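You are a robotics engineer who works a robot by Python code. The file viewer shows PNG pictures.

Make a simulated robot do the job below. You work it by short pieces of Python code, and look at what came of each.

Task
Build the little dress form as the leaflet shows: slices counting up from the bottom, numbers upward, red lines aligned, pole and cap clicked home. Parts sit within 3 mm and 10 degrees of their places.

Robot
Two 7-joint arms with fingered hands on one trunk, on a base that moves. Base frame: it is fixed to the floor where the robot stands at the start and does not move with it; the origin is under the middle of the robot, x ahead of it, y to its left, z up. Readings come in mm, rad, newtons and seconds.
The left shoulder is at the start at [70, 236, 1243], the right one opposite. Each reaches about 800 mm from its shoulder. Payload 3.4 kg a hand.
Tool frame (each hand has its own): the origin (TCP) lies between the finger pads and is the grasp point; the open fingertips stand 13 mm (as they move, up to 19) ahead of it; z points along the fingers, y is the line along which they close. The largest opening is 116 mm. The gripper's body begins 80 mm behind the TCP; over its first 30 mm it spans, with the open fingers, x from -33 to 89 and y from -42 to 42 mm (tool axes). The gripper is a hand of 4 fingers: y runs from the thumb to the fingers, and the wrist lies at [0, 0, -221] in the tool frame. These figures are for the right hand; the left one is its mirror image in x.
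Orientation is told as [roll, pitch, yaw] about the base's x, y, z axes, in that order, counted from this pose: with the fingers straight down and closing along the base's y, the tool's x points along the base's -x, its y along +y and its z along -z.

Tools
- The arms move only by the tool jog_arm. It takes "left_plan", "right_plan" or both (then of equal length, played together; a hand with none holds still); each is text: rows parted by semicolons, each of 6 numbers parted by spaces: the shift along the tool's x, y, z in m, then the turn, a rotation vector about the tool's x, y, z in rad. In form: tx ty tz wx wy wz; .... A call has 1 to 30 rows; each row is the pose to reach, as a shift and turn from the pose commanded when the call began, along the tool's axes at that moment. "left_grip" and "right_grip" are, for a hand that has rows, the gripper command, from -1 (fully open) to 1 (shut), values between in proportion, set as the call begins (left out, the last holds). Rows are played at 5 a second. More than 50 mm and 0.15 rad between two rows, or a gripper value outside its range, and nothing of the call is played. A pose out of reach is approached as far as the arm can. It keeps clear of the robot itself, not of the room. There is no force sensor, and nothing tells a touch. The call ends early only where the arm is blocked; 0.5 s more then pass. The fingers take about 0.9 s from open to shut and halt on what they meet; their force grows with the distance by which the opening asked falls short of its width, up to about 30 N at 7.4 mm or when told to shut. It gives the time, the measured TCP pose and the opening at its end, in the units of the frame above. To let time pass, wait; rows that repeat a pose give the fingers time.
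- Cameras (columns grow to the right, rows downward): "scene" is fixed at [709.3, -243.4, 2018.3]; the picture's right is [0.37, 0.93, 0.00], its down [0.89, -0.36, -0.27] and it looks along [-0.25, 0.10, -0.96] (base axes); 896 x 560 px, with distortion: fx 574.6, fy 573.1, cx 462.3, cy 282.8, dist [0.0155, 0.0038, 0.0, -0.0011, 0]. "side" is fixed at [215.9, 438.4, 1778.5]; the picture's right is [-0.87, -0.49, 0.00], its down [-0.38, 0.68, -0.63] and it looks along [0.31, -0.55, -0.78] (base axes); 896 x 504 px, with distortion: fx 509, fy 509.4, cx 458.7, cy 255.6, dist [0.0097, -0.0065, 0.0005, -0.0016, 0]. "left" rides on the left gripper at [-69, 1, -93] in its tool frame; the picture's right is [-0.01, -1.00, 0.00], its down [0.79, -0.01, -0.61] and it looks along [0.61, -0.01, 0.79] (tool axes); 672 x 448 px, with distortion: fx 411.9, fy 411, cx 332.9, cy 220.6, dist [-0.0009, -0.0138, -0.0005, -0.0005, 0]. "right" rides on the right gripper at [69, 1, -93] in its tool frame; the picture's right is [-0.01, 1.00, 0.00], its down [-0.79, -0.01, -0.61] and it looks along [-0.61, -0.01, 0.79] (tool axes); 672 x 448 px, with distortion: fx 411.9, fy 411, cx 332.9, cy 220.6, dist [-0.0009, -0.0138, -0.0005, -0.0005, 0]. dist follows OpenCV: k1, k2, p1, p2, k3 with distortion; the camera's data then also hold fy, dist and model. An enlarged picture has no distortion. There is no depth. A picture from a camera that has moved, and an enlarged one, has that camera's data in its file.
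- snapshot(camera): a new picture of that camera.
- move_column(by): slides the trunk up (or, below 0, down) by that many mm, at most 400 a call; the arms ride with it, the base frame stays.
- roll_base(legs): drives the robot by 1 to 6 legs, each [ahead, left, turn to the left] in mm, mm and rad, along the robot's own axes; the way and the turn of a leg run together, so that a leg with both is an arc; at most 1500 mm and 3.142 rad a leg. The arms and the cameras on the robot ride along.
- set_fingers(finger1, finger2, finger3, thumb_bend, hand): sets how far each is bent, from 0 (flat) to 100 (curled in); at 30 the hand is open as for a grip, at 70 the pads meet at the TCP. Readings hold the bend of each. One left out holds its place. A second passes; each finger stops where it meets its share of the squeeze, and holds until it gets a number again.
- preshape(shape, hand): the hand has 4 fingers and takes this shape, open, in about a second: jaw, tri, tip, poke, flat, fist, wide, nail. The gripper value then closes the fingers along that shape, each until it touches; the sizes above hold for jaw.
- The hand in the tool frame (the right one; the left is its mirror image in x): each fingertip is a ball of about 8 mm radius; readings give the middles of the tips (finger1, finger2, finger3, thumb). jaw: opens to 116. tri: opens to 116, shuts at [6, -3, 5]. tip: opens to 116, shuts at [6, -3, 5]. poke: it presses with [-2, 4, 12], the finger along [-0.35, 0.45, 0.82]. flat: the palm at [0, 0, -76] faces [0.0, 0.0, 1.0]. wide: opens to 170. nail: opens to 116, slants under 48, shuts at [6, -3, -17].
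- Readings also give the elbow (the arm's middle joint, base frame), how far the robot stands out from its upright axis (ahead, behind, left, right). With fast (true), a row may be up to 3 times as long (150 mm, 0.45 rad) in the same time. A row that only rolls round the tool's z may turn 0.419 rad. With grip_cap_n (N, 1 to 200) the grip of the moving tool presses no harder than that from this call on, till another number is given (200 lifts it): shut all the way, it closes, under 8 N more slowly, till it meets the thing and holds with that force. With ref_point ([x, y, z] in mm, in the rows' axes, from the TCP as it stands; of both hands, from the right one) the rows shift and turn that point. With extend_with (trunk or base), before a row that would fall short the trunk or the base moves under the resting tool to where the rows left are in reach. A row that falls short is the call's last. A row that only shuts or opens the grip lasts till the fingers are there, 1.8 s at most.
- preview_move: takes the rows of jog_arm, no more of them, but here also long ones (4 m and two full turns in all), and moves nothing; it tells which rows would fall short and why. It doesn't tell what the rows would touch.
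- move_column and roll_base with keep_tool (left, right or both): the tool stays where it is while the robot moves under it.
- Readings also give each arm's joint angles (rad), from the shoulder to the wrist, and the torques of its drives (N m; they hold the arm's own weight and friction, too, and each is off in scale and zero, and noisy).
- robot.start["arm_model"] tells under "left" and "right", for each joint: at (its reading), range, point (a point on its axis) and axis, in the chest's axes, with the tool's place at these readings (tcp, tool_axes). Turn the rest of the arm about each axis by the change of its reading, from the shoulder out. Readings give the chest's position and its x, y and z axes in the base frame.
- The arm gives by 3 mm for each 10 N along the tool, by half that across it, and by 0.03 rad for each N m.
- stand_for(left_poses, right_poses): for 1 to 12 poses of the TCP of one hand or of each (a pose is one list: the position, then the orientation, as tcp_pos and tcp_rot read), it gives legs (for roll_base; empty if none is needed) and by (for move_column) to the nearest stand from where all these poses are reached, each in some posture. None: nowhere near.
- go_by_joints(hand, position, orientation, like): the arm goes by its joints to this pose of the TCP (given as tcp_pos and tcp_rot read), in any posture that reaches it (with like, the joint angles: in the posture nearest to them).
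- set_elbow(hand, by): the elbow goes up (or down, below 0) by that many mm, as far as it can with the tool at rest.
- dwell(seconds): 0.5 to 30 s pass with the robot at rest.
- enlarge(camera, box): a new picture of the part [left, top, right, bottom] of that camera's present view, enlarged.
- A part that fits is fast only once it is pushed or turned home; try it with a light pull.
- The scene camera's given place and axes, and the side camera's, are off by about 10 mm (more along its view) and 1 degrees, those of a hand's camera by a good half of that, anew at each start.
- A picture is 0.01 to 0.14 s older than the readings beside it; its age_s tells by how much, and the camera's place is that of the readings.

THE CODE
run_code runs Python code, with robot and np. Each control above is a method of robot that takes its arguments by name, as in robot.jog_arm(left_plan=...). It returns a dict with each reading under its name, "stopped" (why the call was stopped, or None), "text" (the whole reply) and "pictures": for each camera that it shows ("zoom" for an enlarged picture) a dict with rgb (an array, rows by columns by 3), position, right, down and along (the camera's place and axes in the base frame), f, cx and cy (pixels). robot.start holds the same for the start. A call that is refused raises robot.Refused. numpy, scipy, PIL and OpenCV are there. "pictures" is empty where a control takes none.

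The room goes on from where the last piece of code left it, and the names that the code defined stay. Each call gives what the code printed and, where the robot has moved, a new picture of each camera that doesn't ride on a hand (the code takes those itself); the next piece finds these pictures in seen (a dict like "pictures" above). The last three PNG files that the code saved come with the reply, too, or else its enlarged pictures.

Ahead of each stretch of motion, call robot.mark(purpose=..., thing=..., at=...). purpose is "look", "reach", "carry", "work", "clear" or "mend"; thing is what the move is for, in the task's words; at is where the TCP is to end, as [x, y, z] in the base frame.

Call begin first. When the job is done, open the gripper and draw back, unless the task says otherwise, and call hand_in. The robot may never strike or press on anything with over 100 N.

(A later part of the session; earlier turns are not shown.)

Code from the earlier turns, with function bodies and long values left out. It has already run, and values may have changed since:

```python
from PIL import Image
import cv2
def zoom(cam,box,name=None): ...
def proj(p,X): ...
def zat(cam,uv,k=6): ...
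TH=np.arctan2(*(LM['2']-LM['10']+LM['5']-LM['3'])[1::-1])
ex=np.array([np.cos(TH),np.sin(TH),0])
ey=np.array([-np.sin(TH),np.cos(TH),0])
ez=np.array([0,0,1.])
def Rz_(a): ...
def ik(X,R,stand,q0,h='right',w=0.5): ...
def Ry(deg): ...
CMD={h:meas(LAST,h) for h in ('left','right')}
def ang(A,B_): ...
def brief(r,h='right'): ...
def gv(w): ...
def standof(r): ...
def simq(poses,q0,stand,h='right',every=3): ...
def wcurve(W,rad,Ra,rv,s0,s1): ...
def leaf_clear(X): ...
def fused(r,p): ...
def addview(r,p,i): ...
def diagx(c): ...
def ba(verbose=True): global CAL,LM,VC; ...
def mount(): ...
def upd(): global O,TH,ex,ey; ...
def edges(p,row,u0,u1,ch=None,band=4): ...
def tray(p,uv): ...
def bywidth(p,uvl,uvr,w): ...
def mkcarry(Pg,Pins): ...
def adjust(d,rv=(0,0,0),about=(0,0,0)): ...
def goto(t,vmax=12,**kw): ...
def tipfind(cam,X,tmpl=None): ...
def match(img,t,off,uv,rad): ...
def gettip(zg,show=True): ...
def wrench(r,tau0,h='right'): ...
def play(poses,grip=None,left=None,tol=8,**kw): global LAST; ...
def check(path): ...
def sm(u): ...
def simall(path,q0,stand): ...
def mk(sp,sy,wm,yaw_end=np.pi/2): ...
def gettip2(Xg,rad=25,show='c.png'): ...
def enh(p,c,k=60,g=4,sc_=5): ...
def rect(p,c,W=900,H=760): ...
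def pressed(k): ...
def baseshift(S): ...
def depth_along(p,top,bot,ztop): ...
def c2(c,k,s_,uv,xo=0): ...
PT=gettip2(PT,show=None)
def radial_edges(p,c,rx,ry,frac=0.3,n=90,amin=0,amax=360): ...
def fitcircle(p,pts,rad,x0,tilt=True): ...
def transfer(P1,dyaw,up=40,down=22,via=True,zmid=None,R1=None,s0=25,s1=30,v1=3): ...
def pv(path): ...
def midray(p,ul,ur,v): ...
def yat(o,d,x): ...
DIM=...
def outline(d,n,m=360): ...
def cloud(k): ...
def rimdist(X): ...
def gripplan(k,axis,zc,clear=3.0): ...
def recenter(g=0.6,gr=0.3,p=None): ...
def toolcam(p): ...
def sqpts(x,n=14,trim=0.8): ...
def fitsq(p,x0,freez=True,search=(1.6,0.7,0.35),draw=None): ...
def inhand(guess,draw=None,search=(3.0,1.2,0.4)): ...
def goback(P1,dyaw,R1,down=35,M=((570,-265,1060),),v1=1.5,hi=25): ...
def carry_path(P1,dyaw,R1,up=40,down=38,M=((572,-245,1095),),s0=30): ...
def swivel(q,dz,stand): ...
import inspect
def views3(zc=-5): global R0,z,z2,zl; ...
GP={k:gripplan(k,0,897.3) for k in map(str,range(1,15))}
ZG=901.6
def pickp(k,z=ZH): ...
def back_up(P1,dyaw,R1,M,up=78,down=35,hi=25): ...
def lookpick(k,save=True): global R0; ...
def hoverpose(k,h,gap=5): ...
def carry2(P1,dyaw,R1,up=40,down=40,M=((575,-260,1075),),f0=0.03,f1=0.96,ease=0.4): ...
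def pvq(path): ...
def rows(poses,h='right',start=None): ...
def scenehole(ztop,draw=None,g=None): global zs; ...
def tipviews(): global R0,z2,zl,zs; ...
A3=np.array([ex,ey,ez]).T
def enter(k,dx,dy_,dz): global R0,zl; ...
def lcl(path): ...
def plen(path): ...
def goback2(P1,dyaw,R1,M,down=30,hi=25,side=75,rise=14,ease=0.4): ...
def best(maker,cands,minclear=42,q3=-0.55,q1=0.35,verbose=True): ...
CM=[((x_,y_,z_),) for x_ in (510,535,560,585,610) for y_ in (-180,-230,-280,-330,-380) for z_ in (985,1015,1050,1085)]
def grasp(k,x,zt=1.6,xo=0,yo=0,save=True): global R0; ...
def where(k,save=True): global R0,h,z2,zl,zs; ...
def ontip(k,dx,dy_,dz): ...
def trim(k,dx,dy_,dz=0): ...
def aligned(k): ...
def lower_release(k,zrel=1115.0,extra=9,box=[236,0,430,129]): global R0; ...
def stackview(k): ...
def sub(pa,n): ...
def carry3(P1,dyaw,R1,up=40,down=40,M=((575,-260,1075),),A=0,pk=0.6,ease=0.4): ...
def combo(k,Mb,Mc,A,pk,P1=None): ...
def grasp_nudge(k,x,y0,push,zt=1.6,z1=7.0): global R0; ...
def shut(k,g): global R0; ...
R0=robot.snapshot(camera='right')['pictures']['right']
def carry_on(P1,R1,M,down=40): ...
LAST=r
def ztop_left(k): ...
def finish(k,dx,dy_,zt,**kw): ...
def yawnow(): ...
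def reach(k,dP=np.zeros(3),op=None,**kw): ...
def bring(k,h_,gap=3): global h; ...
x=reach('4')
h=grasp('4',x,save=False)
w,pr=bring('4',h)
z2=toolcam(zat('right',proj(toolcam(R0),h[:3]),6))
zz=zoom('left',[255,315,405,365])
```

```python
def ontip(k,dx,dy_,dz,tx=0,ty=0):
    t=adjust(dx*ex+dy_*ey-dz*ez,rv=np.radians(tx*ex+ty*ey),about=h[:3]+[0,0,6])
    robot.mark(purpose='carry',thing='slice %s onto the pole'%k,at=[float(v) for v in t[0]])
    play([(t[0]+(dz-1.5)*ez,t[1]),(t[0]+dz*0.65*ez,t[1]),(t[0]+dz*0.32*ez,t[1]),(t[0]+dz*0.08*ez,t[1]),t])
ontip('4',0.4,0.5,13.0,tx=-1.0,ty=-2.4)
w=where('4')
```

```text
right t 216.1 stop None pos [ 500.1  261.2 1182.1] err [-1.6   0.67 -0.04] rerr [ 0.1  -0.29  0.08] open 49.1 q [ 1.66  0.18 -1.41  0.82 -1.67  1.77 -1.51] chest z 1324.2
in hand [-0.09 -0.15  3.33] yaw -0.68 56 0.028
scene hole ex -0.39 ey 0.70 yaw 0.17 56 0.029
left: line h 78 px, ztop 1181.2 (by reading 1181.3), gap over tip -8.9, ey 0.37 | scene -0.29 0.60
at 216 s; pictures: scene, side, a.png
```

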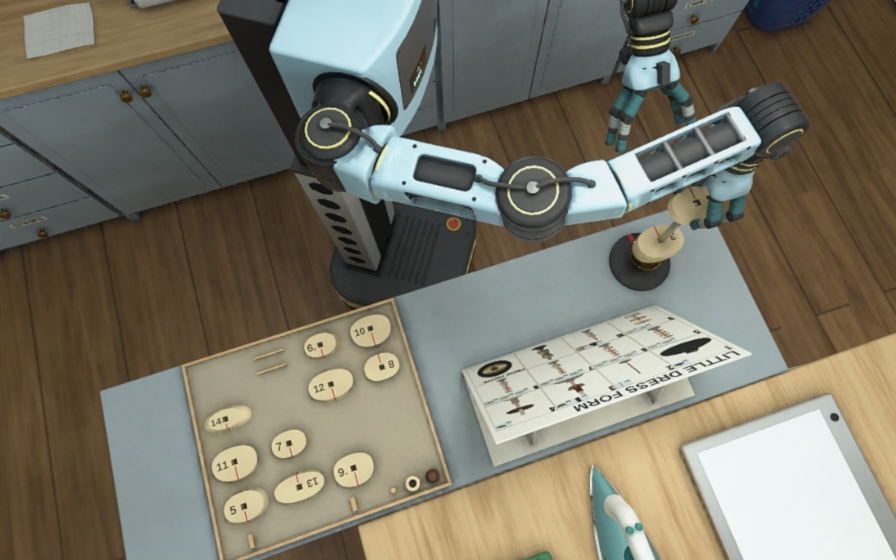

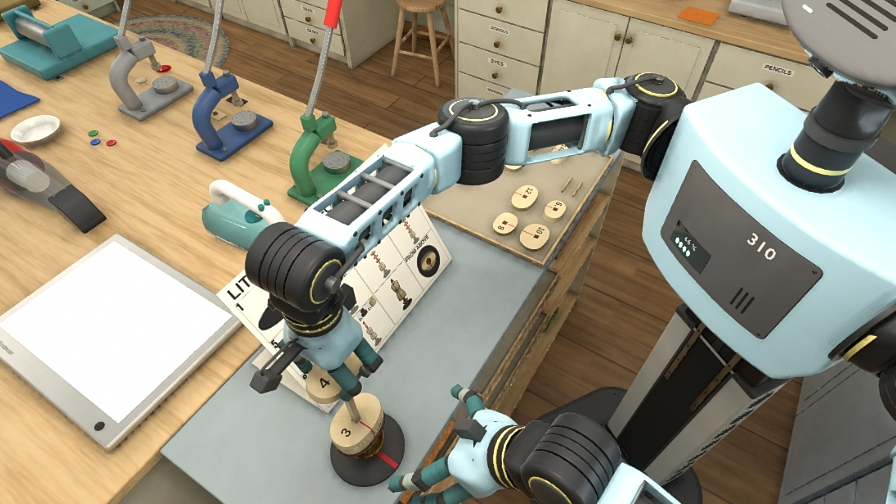

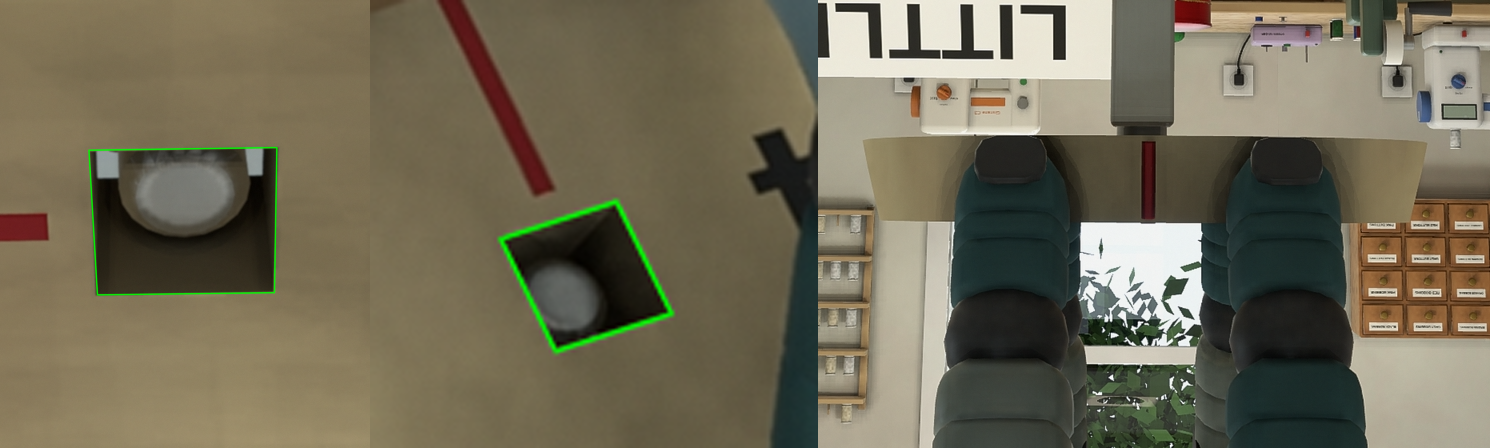

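```python
finish('4',0.3,-0.35,w[2])
P1=pickp('5',ZG-1.5)
pa=goback2(P1,-180,Ry(90),((560,-280,1020),));print(P1,len(pa),pvq(pa)[2][:300])
Q,E=simall(pa,LAST['right_joint angles'],standof(LAST));print(Q[-1],E[-1])
```

```text
right t 217.1 stop None pos [ 499.8  259.5 1176.9] err [-2.18 -0.67  1.63] rerr [ 0.22 -0.3  -0.03] open 49.1 q [ 1.64  0.19 -1.42  0.84 -1.68  1.76 -1.5 ] chest z 1324.2
in hand [ 0.18 -0.16  2.94] yaw -0.37 53 0.018
top now 1173.9
aligned (cmd frame) [ 4.06 -0.74 -6.17]
right t 218.9 stop None pos [ 499.3  260.5 1115.3] err [-2.68  0.33  0.3 ] rerr [-0.01 -0.23  0.02] open 49.2 q [ 1.54  0.21 -1.45  0.88 -1.71  1.66 -1.48] chest z 1324.2
right t 219.9 stop None pos [ 499.3  260.4 1115.2] err [-2.68  0.23  0.2 ] rerr [ 0.11 -0.23  0.02] open 63.0 q [ 1.54  0.21 -1.45  0.89 -1.71  1.66 -1.48] chest z 1324.2
[ 665.76 -631.21  900.1 ] 28 every row is in reach
right fingertips at the last pose, as now bent (base frame): [[624.0, -647.0, 894.0], [626.0, -609.0, 894.0], [706.0, -612.0, 895.0], [704.0, -650.0, 895.0]]
[ 2.3   2.04 -2.56  0.37 -1.39  1.17 -0.56] 0.05903166438990031
at 220 s; pictures: scene, side, a.png
```

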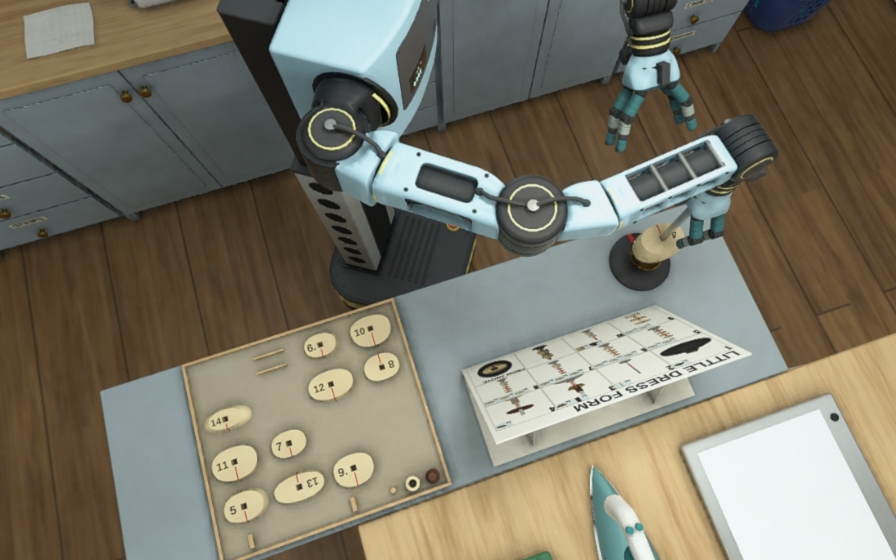

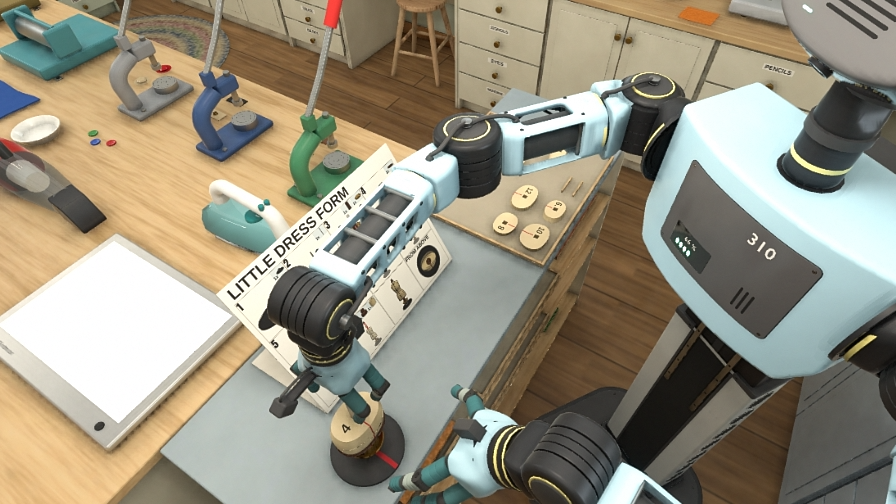

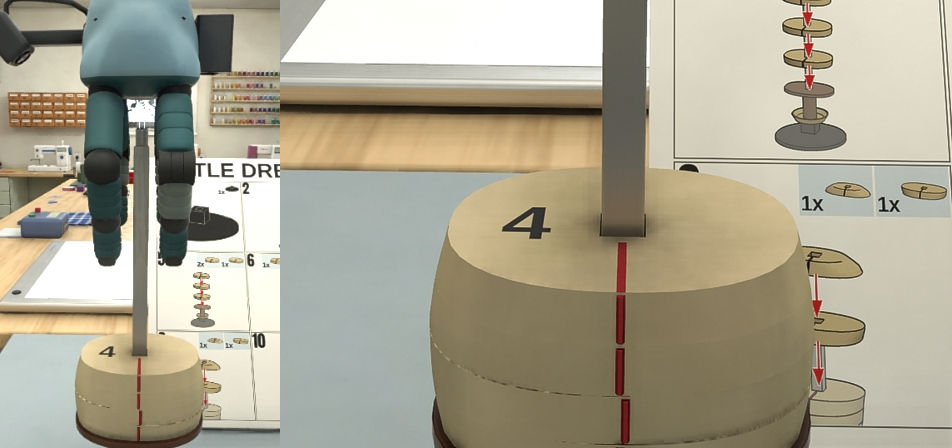

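```python
PC={270:PT+3.5*ex-1.0*ey,90:PT+3.3*ex+0.4*ey}
def grasp(k,x,zt=1.4,xo=0,yo=0,cap=10):
    global R0
    p,R=CMD['right'];want=np.array([xo,GP[k]['off']+yo,zt])
    t=(p+R@(x[:3]-want),R@Rz_(x[3]*0.7))
    robot.mark(purpose='reach',thing='slice '+k,at=[float(v) for v in t[0]])
    mid=(t[0]+(p[2]-t[0][2])*0.6*ez,t[1]);m2=(t[0]+2.5*ez,t[1])
    play([mid,m2,t])
    r=play([t],grip=1,grip_cap_n=cap)
    R0=robot.snapshot(camera='right')['pictures']['right'];d=[]
    h=inhand(np.r_[want,0],d);print(r['right_fingertips']);Image.fromarray(R0['rgb']).save('b.png')
    return h
x=reach('5');assert abs(x[0])<4 and abs(x[1]-GP['5']['off'])<3.5 and abs(x[3])<0.05
h=grasp('5',x,cap=5);print(GP['5'])
```

```text
path 28 rows len 968 leaflet 46 ((610, -380, 1015),) score 0.86 q end [ 2.09  2.06 -2.44  0.52 -1.34  1.17 -0.49] every row is in reach
right t 226.7 stop None pos [ 666.6 -630.7  917.6] err [0.84 0.51 1.  ] rerr [ 0.05 -0.17 -0.13] open 54.4 q [ 2.03  2.09 -2.38  0.59 -1.35  1.16 -0.46] chest z 1325.4
in hand [ 0.02  1.13 17.15] yaw 0.02 56 0.004
expected [ 0.68  1.39 17.77]
tip -0.59 -0.43 1178.11 gap 0.05
right t 227.7 stop None pos [ 664.8 -629.2  900.1] err [ 0.27  1.97 -0.75] rerr [ 0.17 -0.07 -0.12] open 54.4 q [ 2.19  2.09 -2.4   0.51 -1.47  1.18 -0.49] chest z 1323.2
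right t 228.6 stop None pos [ 664.4 -629.2  900.5] err [-0.13  1.97 -0.35] rerr [ 0.05 -0.17 -0.12] open 45.6 q [ 2.19  2.09 -2.4   0.51 -1.47  1.18 -0.49] chest z 1322.6
in hand [0.31 0.17 2.15] yaw 1.26 56 0.005
[[18.6, 32.1, 5.0], [-18.6, 31.2, 4.8], [-18.4, -30.3, 4.2], [18.5, -30.6, 4.9]]
{'off': np.float64(-0.1), 'width': np.float64(47.9), 'open': np.float64(54.5), 'nb': (np.float64(5.8), '11'), 'rim': np.float64(24.9)}
at 229 s; pictures: scene, side, b.png
```

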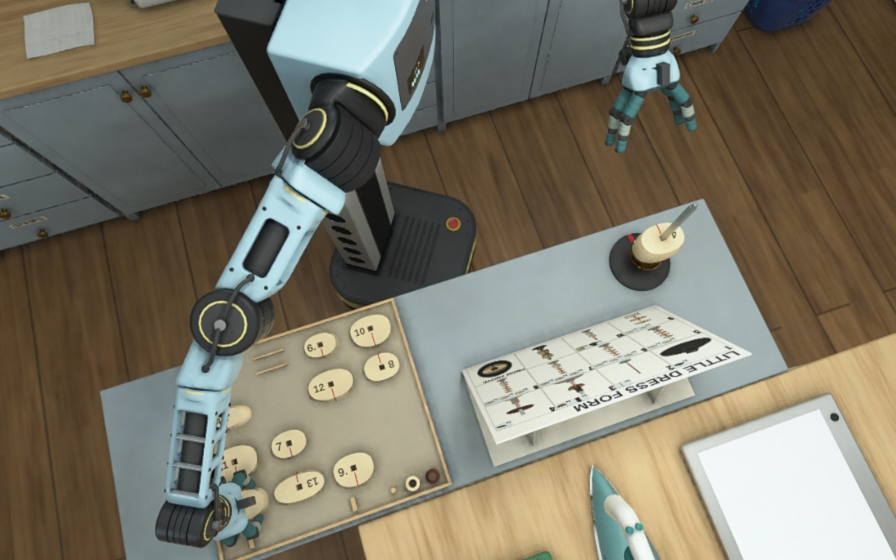

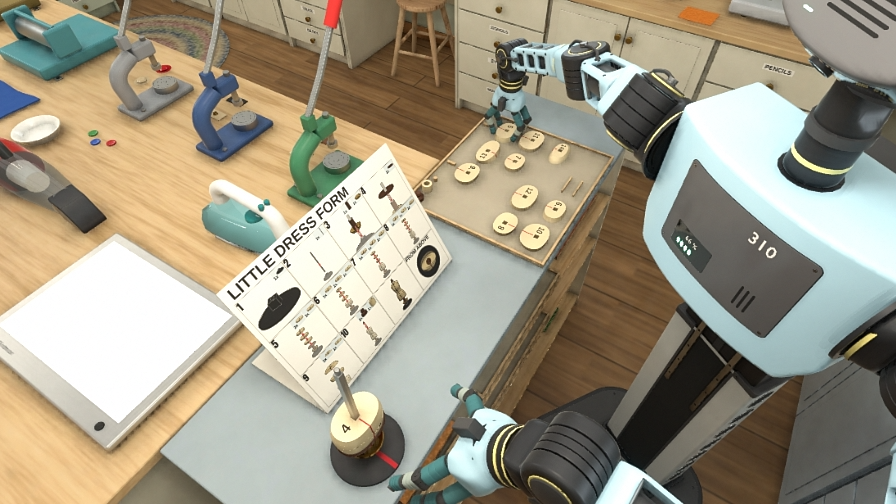

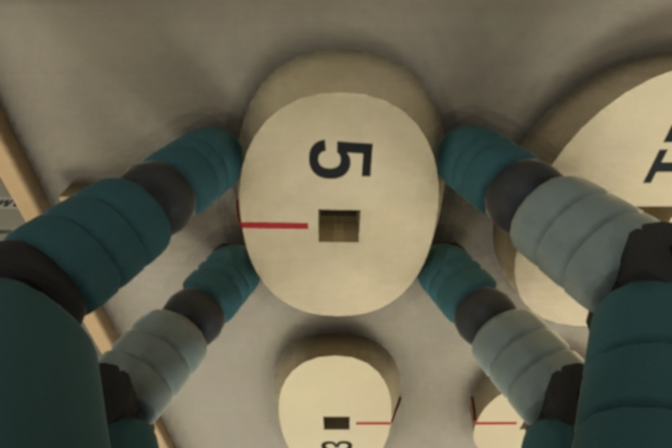

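```python
w,pr=bring('5',h,gap=4);print(LAST['right_fingertips'])
```

```text
path 29 rows len 1009 leaflet 46 ((585, -230, 1050),) score 1.00 q end [ 1.74  0.16 -1.57  0.72 -1.47  1.72 -1.6 ] every row is in reach
right t 235.7 stop None pos [ 498.9  260.4 1196.4] err [-2.31  0.92  0.14] rerr [ 0.11 -0.12  0.19] open 44.3 q [ 1.75  0.19 -1.56  0.79 -1.48  1.72 -1.56] chest z 1321.7
in hand [0.78 0.39 2.9 ] yaw 0.83 56 0.019
scene hole ex -0.05 ey 0.76 yaw -0.08 56 0.057
left: line h 80 px, ztop 1197.2 (by reading 1196.0), gap over tip 7.1, ey 1.25 | scene 0.05 0.66
shift in hand (ex,ey,z) [ 0.21  0.47 -0.75] z excess 0.5
[[19.5, 30.0, 4.0], [-19.1, 28.4, 4.0], [-19.1, -28.3, 4.3], [18.9, -28.9, 3.7]]
at 236 s; pictures: scene, side, a.png
```

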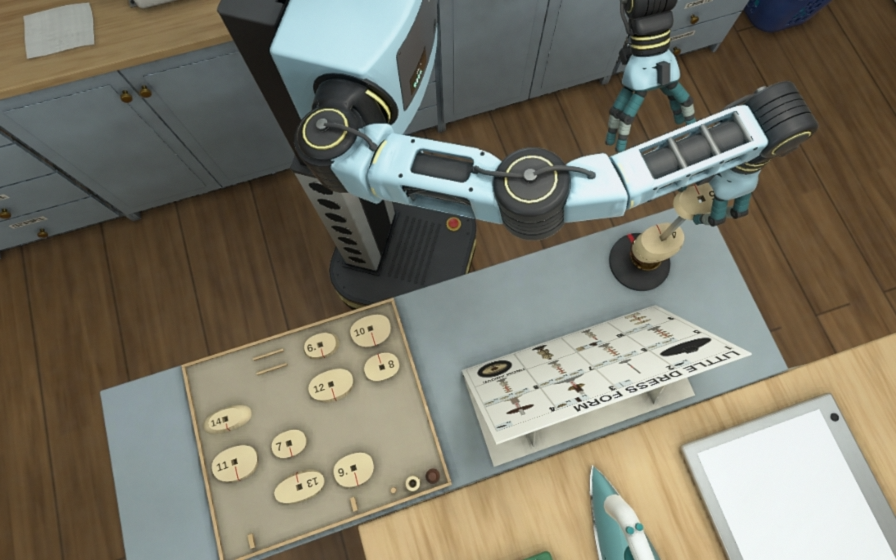

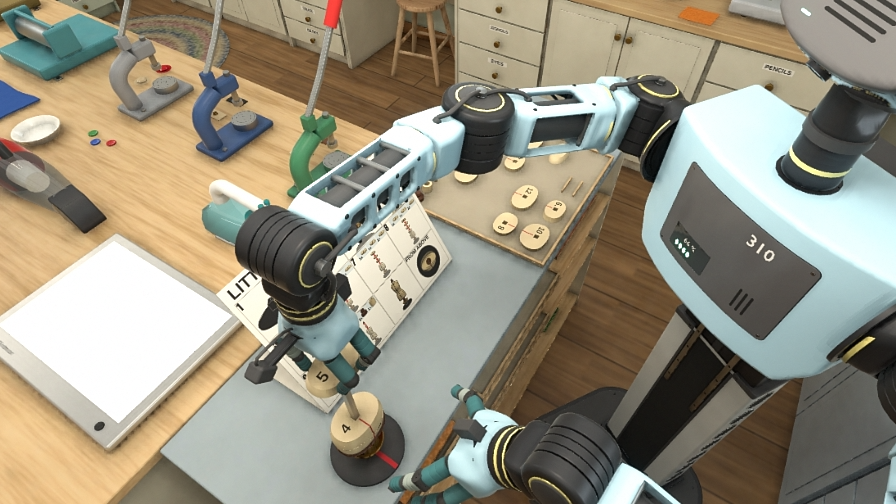

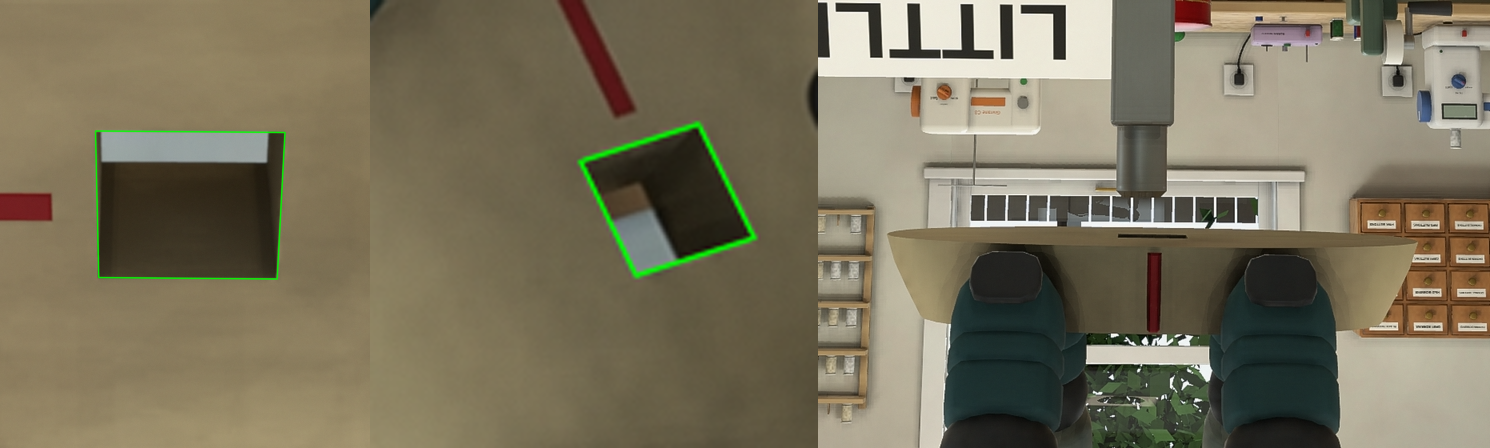

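```python
ontip('5',0.1,-0.85,14.6,tx=-0.2,ty=-1.4)
w=where('5')
```

```text
right t 237.2 stop None pos [ 499.8  259.6 1182.9] err [-1.26  0.93  1.25] rerr [ 0.17 -0.21  0.08] open 44.3 q [ 1.73  0.21 -1.57  0.85 -1.5   1.7  -1.53] chest z 1321.7
in hand [0.73 0.38 3.01] yaw 0.82 56 0.014
scene hole ex -0.12 ey 0.01 yaw 0.37 54 0.029
left: line h 78 px, ztop 1182.4 (by reading 1182.4), gap over tip -7.7, ey -0.22 | scene -0.02 -0.09
at 237 s; pictures: scene, side, a.png
```

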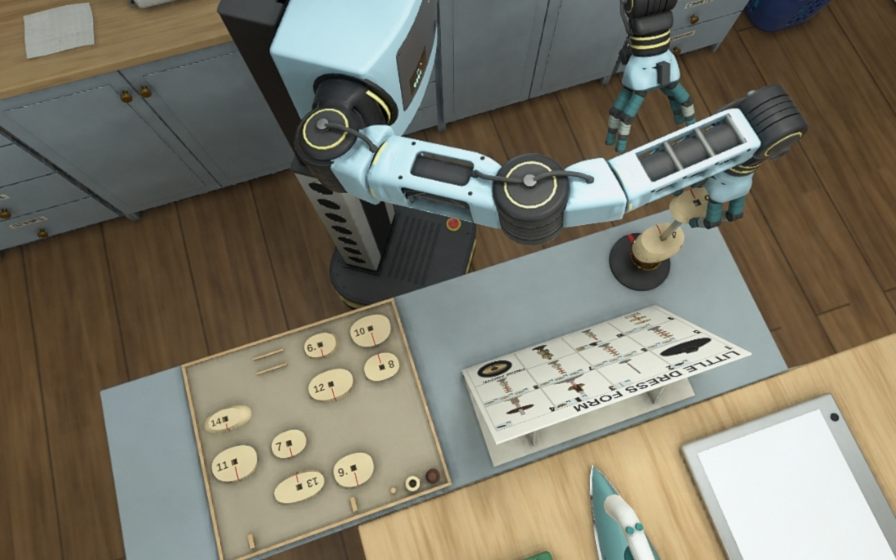

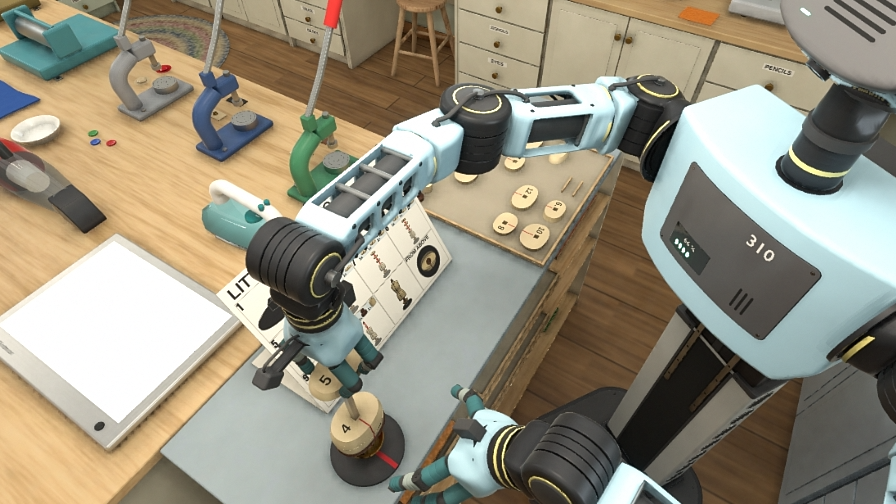

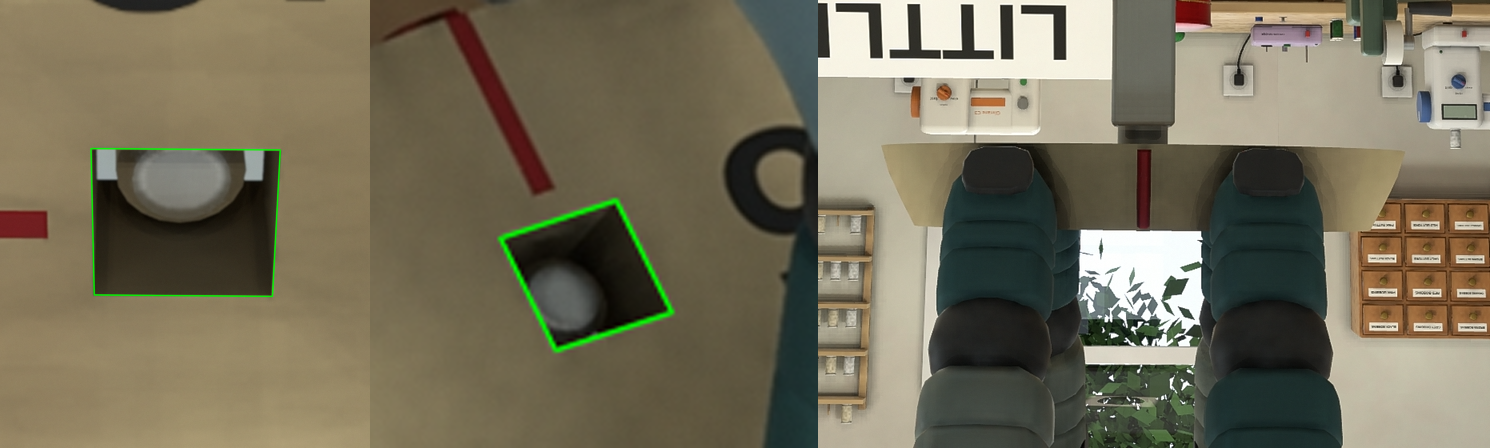

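```python
finish('5',0.0,0.1,w[2])
st0=standof(LAST);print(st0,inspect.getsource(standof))
```

```text
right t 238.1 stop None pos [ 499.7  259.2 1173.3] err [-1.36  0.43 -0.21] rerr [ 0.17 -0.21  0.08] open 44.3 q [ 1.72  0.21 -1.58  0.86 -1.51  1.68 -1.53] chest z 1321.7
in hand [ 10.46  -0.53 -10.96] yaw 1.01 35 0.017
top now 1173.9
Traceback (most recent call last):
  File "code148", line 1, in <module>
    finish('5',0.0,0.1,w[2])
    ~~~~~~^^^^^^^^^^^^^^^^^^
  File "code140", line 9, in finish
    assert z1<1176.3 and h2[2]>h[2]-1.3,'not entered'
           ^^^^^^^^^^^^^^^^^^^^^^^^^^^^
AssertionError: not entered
at 238 s; pictures: scene, side, a.png
```

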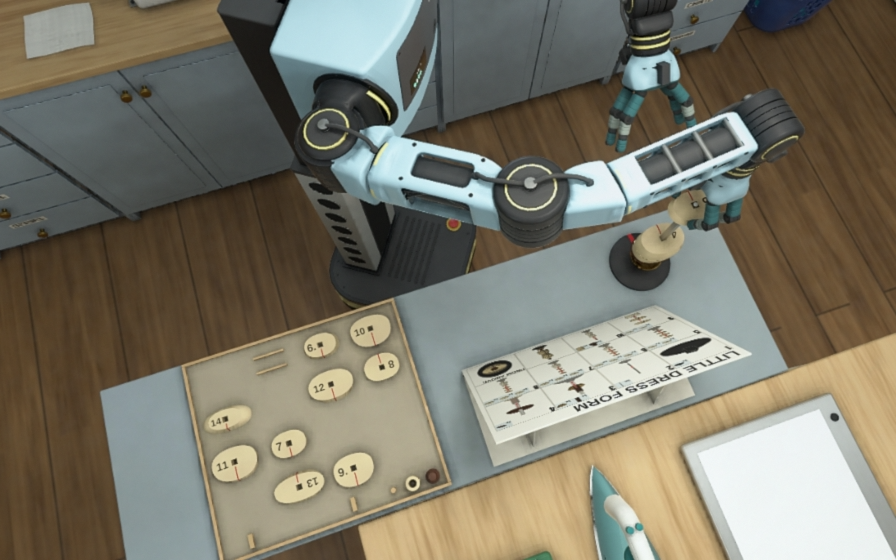

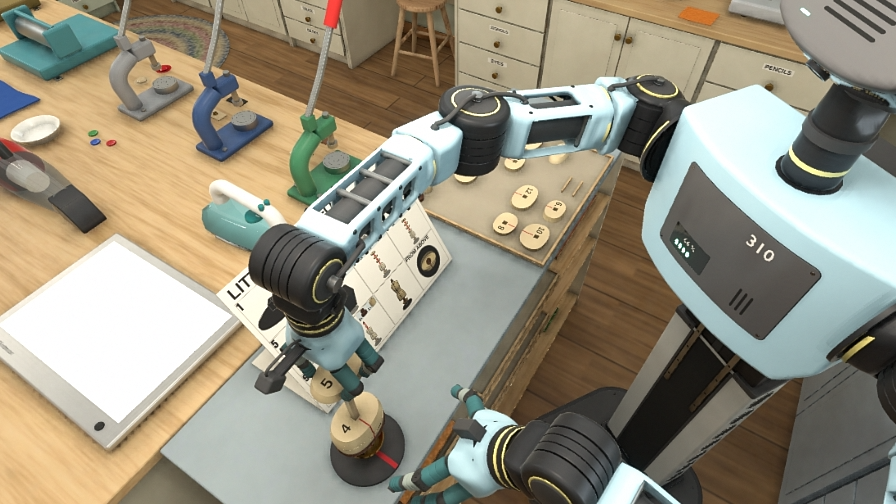

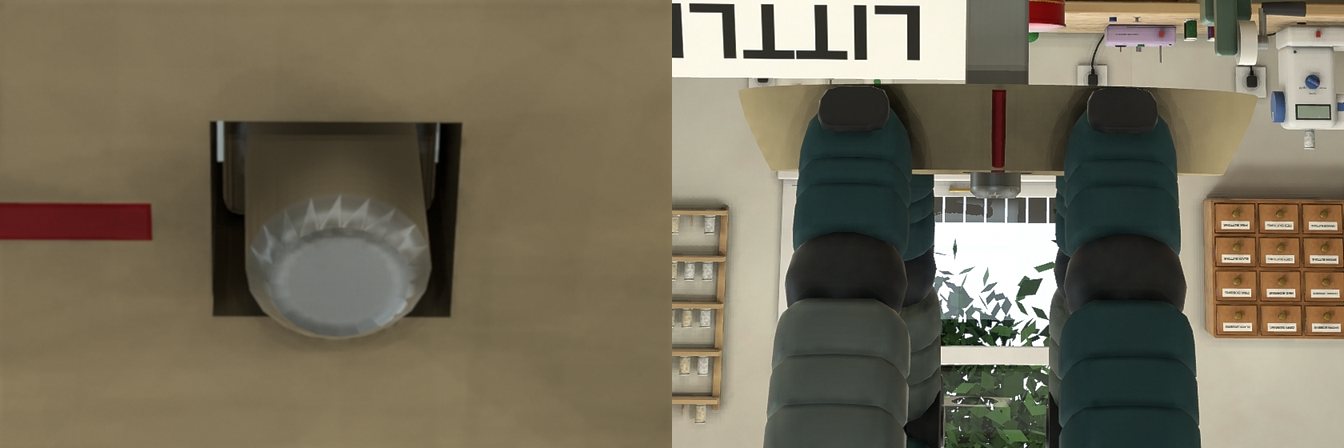

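```python
def finish(k,dx,dy_,zt,**kw):
    enter(k,dx,dy_,zt-1174.3);z1=ztop_left(k);print('top now %.1f'%z1)
    assert z1<1176.0,'not entered'
    aligned(k);lower_release(k,**kw)
aligned('5');lower_release('5')
st0=standof(LAST);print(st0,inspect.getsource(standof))
```

```text
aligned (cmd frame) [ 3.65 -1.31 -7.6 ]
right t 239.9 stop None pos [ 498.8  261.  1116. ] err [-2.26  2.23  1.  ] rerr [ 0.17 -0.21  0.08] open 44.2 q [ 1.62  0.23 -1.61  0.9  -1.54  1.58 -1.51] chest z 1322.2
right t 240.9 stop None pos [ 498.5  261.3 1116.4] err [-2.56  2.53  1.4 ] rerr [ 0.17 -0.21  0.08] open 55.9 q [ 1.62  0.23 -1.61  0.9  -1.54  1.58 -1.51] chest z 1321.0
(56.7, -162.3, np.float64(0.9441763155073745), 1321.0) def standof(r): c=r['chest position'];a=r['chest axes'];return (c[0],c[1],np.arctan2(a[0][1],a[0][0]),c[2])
at 241 s; pictures: scene, side, a.png
```

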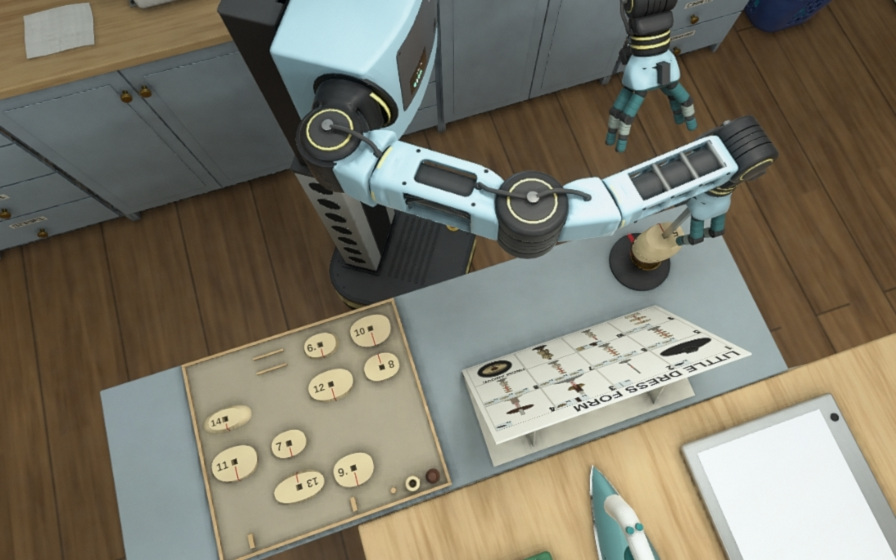

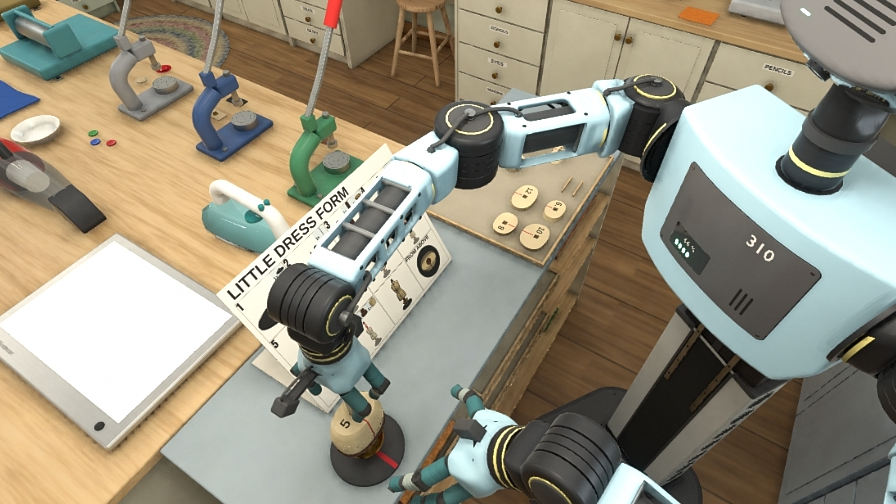

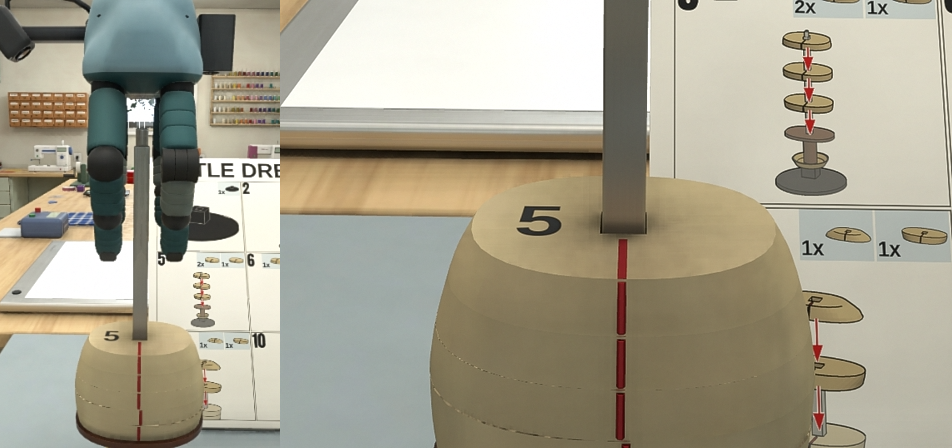

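```python
def simseq(cz,ks,q0):
    st=(st0[0],st0[1],st0[2],cz);save=CMD['right']
    try:
        q,_,_=ik(PC[270]+[0,0,-60],Ry(270),st,np.array(q0),w=2);cur=(PC[270]+[0,0,-60],Ry(270));out=[]
        for k in ks:
            CMD['right']=cur;P1=pickp(k,ZG);bb=None
            for M in [((520,-150,1000),),((555,-260,985),),((560,-280,1030),),((590,-330,1000),)]:
                pa=goback2(P1,90-yawnow(),Ry(90),M);Q,E=simall(pa,q,st);sc_=(E.max()>0.5,-Q[:,0].min())
                if bb is None or sc_<bb[0]: bb=(sc_,Q,E)
            _,Qa,Ea=bb;CMD['right']=(P1,Ry(90));P2,dy,R2=hoverpose(k,np.array([0,0,1,0.]),3);bb=None
            for M in [((520,-150,1000),),((555,-260,985),),((560,-280,1030),),((590,-330,1000),)]:
                pb=carry2(P2,dy,R2,M=M);Q,E=simall(pb,Qa[-1],st);sc_=(E.max()>0.5,-Q[:,0].min())
                if bb is None or sc_<bb[0]: bb=(sc_,Q,E)
            _,Qb,Eb=bb;print(cz,k,'pick',Qa[-1].round(2),'E %.1f q1min %.2f | carry E %.1f q1min %.2f q3max %.2f'%(Ea.max(),Qa[:,0].min(),Eb.max(),Qb[:,0].min(),Qb[:,2].max()),Qb[-1].round(2))
            cur=(P2-[0,0,80],R2);q=ik(*cur,st,Qb[-1] if Eb.max()<0.5 else np.array(q0)+[0,0,0,0,0,0,0 if dy else 3.1],w=2)[0]
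    finally: CMD['right']=save
for cz in (1375,1400,1425): simseq(cz,[str(i) for i in range(6,15)],LAST['right_joint angles'])
print(LAST['trunk travel left (down, up)'])
```

```text
1375 6 pick [ 1.18  2.22 -2.56  2.1  -2.39  0.39  1.3 ] E 0.1 q1min 1.16 | carry E 0.0 q1min 0.97 q3max -1.45 [ 1.6   0.22 -1.47  0.84 -1.62  1.67 -1.53]
1375 7 pick [ 1.63  2.23 -2.46  1.37 -1.4   0.74  0.07] E 0.0 q1min 1.20 | carry E 0.0 q1min 1.32 q3max -1.58 [ 1.66  0.22 -1.6   0.84 -1.5   1.62 -1.53]
1375 8 pick [ 1.54  2.08 -2.51  2.05 -2.14  0.75  1.22] E 0.0 q1min 1.37 | carry E 0.0 q1min 1.48 q3max -1.80 [ 1.75  0.2  -1.81  0.83 -1.3   1.54  1.59]
1375 9 pick [ 2.14  2.14 -2.56  1.26 -1.74  1.03  0.31] E 0.0 q1min 1.62 | carry E 0.0 q1min 1.78 q3max -1.88 [ 1.78  0.2  -1.89  0.84 -1.23  1.51 -1.55]
1375 10 pick [ 1.32  2.01 -2.56  2.25 -2.53  0.66  1.66] E 0.1 q1min 1.32 | carry E 0.0 q1min 1.19 q3max -1.59 [ 1.66  0.22 -1.61  0.84 -1.49  1.62 -1.53]
1375 11 pick [ 1.99  2.34 -2.39  0.86 -1.46  1.   -0.39] E 0.0 q1min 1.40 | carry E 0.0 q1min 1.53 q3max -1.71 [ 1.71  0.21 -1.73  0.84 -1.38  1.57 -1.54]
1375 12 pick [ 1.7   2.51 -2.45  1.91 -2.02  0.88  0.6 ] E 0.0 q1min 1.55 | carry E 0.0 q1min 1.60 q3max -1.78 [ 1.74  0.21 -1.79  0.84 -1.32  1.55 -1.54]
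1375 13 pick [ 2.2   2.21 -2.47  0.94 -1.67  1.07 -0.08] E 0.0 q1min 1.63 | carry E 0.0 q1min 1.83 q3max -2.00 [ 1.83  0.17 -2.01  0.83 -1.11  1.47  1.57]
1375 14 pick [ 1.68  2.51 -2.43  1.24 -1.36  0.79 -0.33] E 0.0 q1min 1.42 | carry E 0.0 q1min 1.31 q3max -1.59 [ 1.66  0.22 -1.61  0.84 -1.49  1.62 -1.53]
1400 6 pick [ 1.54  2.56 -2.56  2.04 -2.12  0.72  0.71] E 23.8 q1min 1.28 | carry E 15.5 q1min 1.44 q3max -1.84 [ 1.72  0.21 -1.85  0.85 -1.3   1.49 -1.54]
1400 7 pick [ 1.8   2.25 -2.56  1.28 -1.48  0.76  0.05] E 0.0 q1min 1.31 | carry E 0.0 q1min 1.47 q3max -1.71 [ 1.67  0.22 -1.73  0.85 -1.41  1.53 -1.53]
1400 8 pick [ 1.44  1.89 -2.56  1.97 -2.18  0.58  1.39] E 0.0 q1min 1.44 | carry E 0.0 q1min 1.38 q3max -1.77 [ 1.69  0.21 -1.79  0.84 -1.35  1.51  1.6 ]
1400 9 pick [ 1.31  1.6  -2.56  1.17 -0.71  0.52  0.03] E 0.1 q1min 1.31 | carry E 0.0 q1min 1.15 q3max -1.54 [ 1.59  0.23 -1.56  0.85 -1.56  1.6  -1.52]
1400 10 pick [ 1.21  1.8  -2.56  2.16 -2.68  0.55  1.97] E 0.0 q1min 1.21 | carry E 0.0 q1min 1.08 q3max -1.58 [ 1.61  0.23 -1.59  0.85 -1.53  1.58 -1.52]
1400 11 pick [ 2.1   2.29 -2.56  0.72 -1.37  0.95 -0.47] E 0.0 q1min 1.30 | carry E 0.0 q1min 1.49 q3max -1.73 [ 1.68  0.22 -1.75  0.85 -1.39  1.52 -1.53]
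1400 12 pick [ 1.72  2.43 -2.55  1.83 -2.02  0.78  0.64] E 0.0 q1min 1.51 | carry E 0.0 q1min 1.61 q3max -1.82 [ 1.71  0.21 -1.84  0.85 -1.31  1.49 -1.54]
1400 13 pick [ 2.36  2.22 -2.56  0.82 -1.72  1.06 -0.14] E 0.0 q1min 1.60 | carry E 0.0 q1min 1.79 q3max -2.02 [ 1.79  0.17 -2.03  0.84 -1.12  1.42  1.57]
1400 14 pick [ 1.8   2.52 -2.46  1.14 -1.42  0.81 -0.36] E 0.0 q1min 1.54 | carry E 0.0 q1min 1.45 q3max -1.73 [ 1.67  0.22 -1.74  0.85 -1.4   1.53 -1.53]
1425 6 pick [ 1.    1.82 -2.56  1.95 -2.85  0.24  2.07] E 17.4 q1min 1.00 | carry E 11.5 q1min 0.75 q3max -1.42 [ 1.49  0.22 -1.44  0.85 -1.7   1.61 -1.53]
1425 7 pick [ 2.04  2.36 -2.56  1.18 -1.68  0.87  0.01] E 0.0 q1min 1.25 | carry E 0.0 q1min 1.72 q3max -1.95 [ 1.72  0.19 -1.96  0.85 -1.22  1.4  -1.55]
1425 8 pick [ 1.3   1.69 -2.56  1.89 -2.26  0.42  1.63] E 0.1 q1min 1.30 | carry E 0.0 q1min 1.27 q3max -1.74 [ 1.63  0.21 -1.76  0.84 -1.41  1.48  1.61]
1425 9 pick [ 1.07  1.45 -2.51  1.06 -0.3   0.47 -0.21] E 0.1 q1min 1.07 | carry E 0.0 q1min 1.08 q3max -1.57 [ 1.56  0.23 -1.58  0.85 -1.57  1.55 -1.52]
1425 10 pick [ 1.12  1.62 -2.56  2.07 -2.84  0.49  2.25] E 0.1 q1min 1.12 | carry E 0.0 q1min 1.03 q3max -1.61 [ 1.58  0.23 -1.63  0.85 -1.53  1.53 -1.52]
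1425 11 pick [ 2.33  2.3  -2.56  0.51 -1.51  0.98 -0.57] E 0.0 q1min 1.27 | carry E 0.0 q1min 1.70 q3max -1.90 [ 1.7   0.2  -1.91  0.85 -1.26  1.42 -1.54]
1425 12 pick [ 1.91  2.56 -2.56  1.75 -2.09  0.9   0.51] E 8.0 q1min 1.58 | carry E 0.0 q1min 1.73 q3max -1.97 [ 1.73  0.19 -1.98  0.85 -1.2   1.4  -1.55]
1425 13 pick [ 2.58  2.26 -2.56  0.65 -1.87  1.07 -0.24] E 0.0 q1min 1.61 | carry E 0.0 q1min 1.76 q3max -2.04 [ 1.76  0.17 -2.05  0.84 -1.12  1.37  1.57]
1425 14 pick [ 1.93  2.53 -2.5   1.03 -1.48  0.82 -0.4 ] E 0.0 q1min 1.64 | carry E 0.0 q1min 1.58 q3max -1.86 [ 1.68  0.21 -1.87  0.85 -1.3   1.44 -1.54]
[-830.0, 110.0]
at 241 s; pictures: none, as the robot has not moved
```

```python
for cz in (1323,1350,1362): simseq(cz,['6','7','8','9','10'],LAST['right_joint angles'])
for k in ('6','8','10'):
    for M in [((520,-150,1000),),((555,-260,985),)]:
        pa=goback2(pickp(k,ZG),-180,Ry(90),M);print(k,M,pvq(pa)[2].split('\n')[0][:330])
```

```text
1323 6 pick [ 1.12  2.47 -2.38  2.26 -2.13  0.53  0.94] E 0.0 q1min 0.92 | carry E 0.0 q1min 0.97 q3max -1.25 [ 1.65  0.17 -1.34  0.77 -1.69  1.8  -1.56]
1323 7 pick [ 1.47  2.33 -2.24  1.52 -1.44  0.84  0.11] E 0.0 q1min 1.18 | carry E 0.0 q1min 1.25 q3max -1.35 [ 1.67  0.18 -1.41  0.77 -1.63  1.77 -1.56]
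1323 8 pick [ 1.33  2.18 -2.23  2.21 -2.04  0.82  1.16] E 0.0 q1min 1.25 | carry E 0.0 q1min 1.30 q3max -1.59 [ 1.75  0.17 -1.61  0.75 -1.44  1.7   1.57]
1323 9 pick [ 1.72  2.06 -2.28  1.42 -1.55  0.99  0.37] E 0.0 q1min 1.52 | carry E 0.0 q1min 1.54 q3max -1.62 [ 1.77  0.18 -1.64  0.77 -1.41  1.69 -1.56]
1323 10 pick [ 1.56  2.51 -2.49  2.41 -2.34  1.01  1.12] E 7.6 q1min 1.45 | carry E 0.0 q1min 1.49 q3max -1.64 [ 1.77  0.18 -1.66  0.77 -1.4   1.68 -1.56]
1350 6 pick [ 1.3   2.5  -2.49  2.18 -2.18  0.6   0.9 ] E 0.0 q1min 1.12 | carry E 0.0 q1min 1.17 q3max -1.55 [ 1.69  0.21 -1.57  0.81 -1.5   1.67 -1.54]
1350 7 pick [ 1.73  2.39 -2.3   1.45 -1.62  0.94  0.1 ] E 0.0 q1min 1.43 | carry E 0.0 q1min 1.51 q3max -1.64 [ 1.73  0.2  -1.66  0.81 -1.42  1.64 -1.54]
1350 8 pick [ 1.68  2.29 -2.47  2.13 -2.15  0.96  1.05] E 0.0 q1min 1.54 | carry E 0.0 q1min 1.63 q3max -1.87 [ 1.82  0.18 -1.89  0.8  -1.21  1.56  1.57]
1350 9 pick [ 2.03  2.14 -2.43  1.34 -1.72  1.07  0.34] E 0.0 q1min 1.72 | carry E 0.0 q1min 1.79 q3max -1.81 [ 1.8   0.19 -1.82  0.81 -1.27  1.58 -1.56]
1350 10 pick [ 1.49  2.3  -2.56  2.33 -2.41  0.84  1.32] E 0.0 q1min 1.49 | carry E 0.0 q1min 1.39 q3max -1.68 [ 1.74  0.2  -1.69  0.81 -1.39  1.62 -1.55]
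1362 6 pick [ 1.38  2.51 -2.53  2.15 -2.2   0.62  0.88] E 0.0 q1min 1.19 | carry E 0.0 q1min 1.24 q3max -1.63 [ 1.7   0.21 -1.65  0.83 -1.44  1.62 -1.54]
1362 7 pick [ 1.8   2.41 -2.33  1.41 -1.67  0.96  0.09] E 0.0 q1min 1.49 | carry E 0.0 q1min 1.58 q3max -1.71 [ 1.73  0.21 -1.73  0.83 -1.37  1.59 -1.54]
1362 8 pick [ 1.76  2.32 -2.53  2.09 -2.18  0.98  1.03] E 0.0 q1min 1.60 | carry E 0.0 q1min 1.70 q3max -1.95 [ 1.83  0.17 -1.96  0.81 -1.15  1.51  1.57]
1362 9 pick [ 2.11  2.16 -2.49  1.31 -1.76  1.07  0.32] E 0.0 q1min 1.73 | carry E 0.0 q1min 1.80 q3max -1.86 [ 1.8   0.19 -1.87  0.83 -1.23  1.54 -1.56]
1362 10 pick [ 1.4   2.15 -2.56  2.29 -2.46  0.74  1.5 ] E 0.1 q1min 1.40 | carry E 0.0 q1min 1.28 q3max -1.62 [ 1.7   0.21 -1.64  0.83 -1.45  1.62 -1.54]
6 ((520, -150, 1000),) right hand would fall short: row 19, 20, 21, 22, 23, 24 (row 19: joint 4 at its end (1 is at the shoulder); short by 10.0 mm and 0.052 rad; another posture of the arm reaches the last pose; with extend_with the robot looks for a place from which the rows are in reach)
6 ((555, -260, 985),) every row is in reach
8 ((520, -150, 1000),) every row is in reach
8 ((555, -260, 985),) every row is in reach
10 ((520, -150, 1000),) right hand would fall short: row 22, 23, 24, 25, 26 (row 22: joint 4 at its end (1 is at the shoulder); short by 27.0 mm and 0.14 rad; another posture of the arm reaches the last pose; with extend_with the robot looks for a place from which the rows are in reach)
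10 ((555, -260, 985),) right hand would fall short: row 24, 25 (row 24: joint 4 at its end (1 is at the shoulder); short by 8.0 mm and 0.035 rad; another posture of the arm reaches the last pose; with extend_with the robot looks for a place from which the rows are in reach)
at 241 s; pictures: scene, side
```

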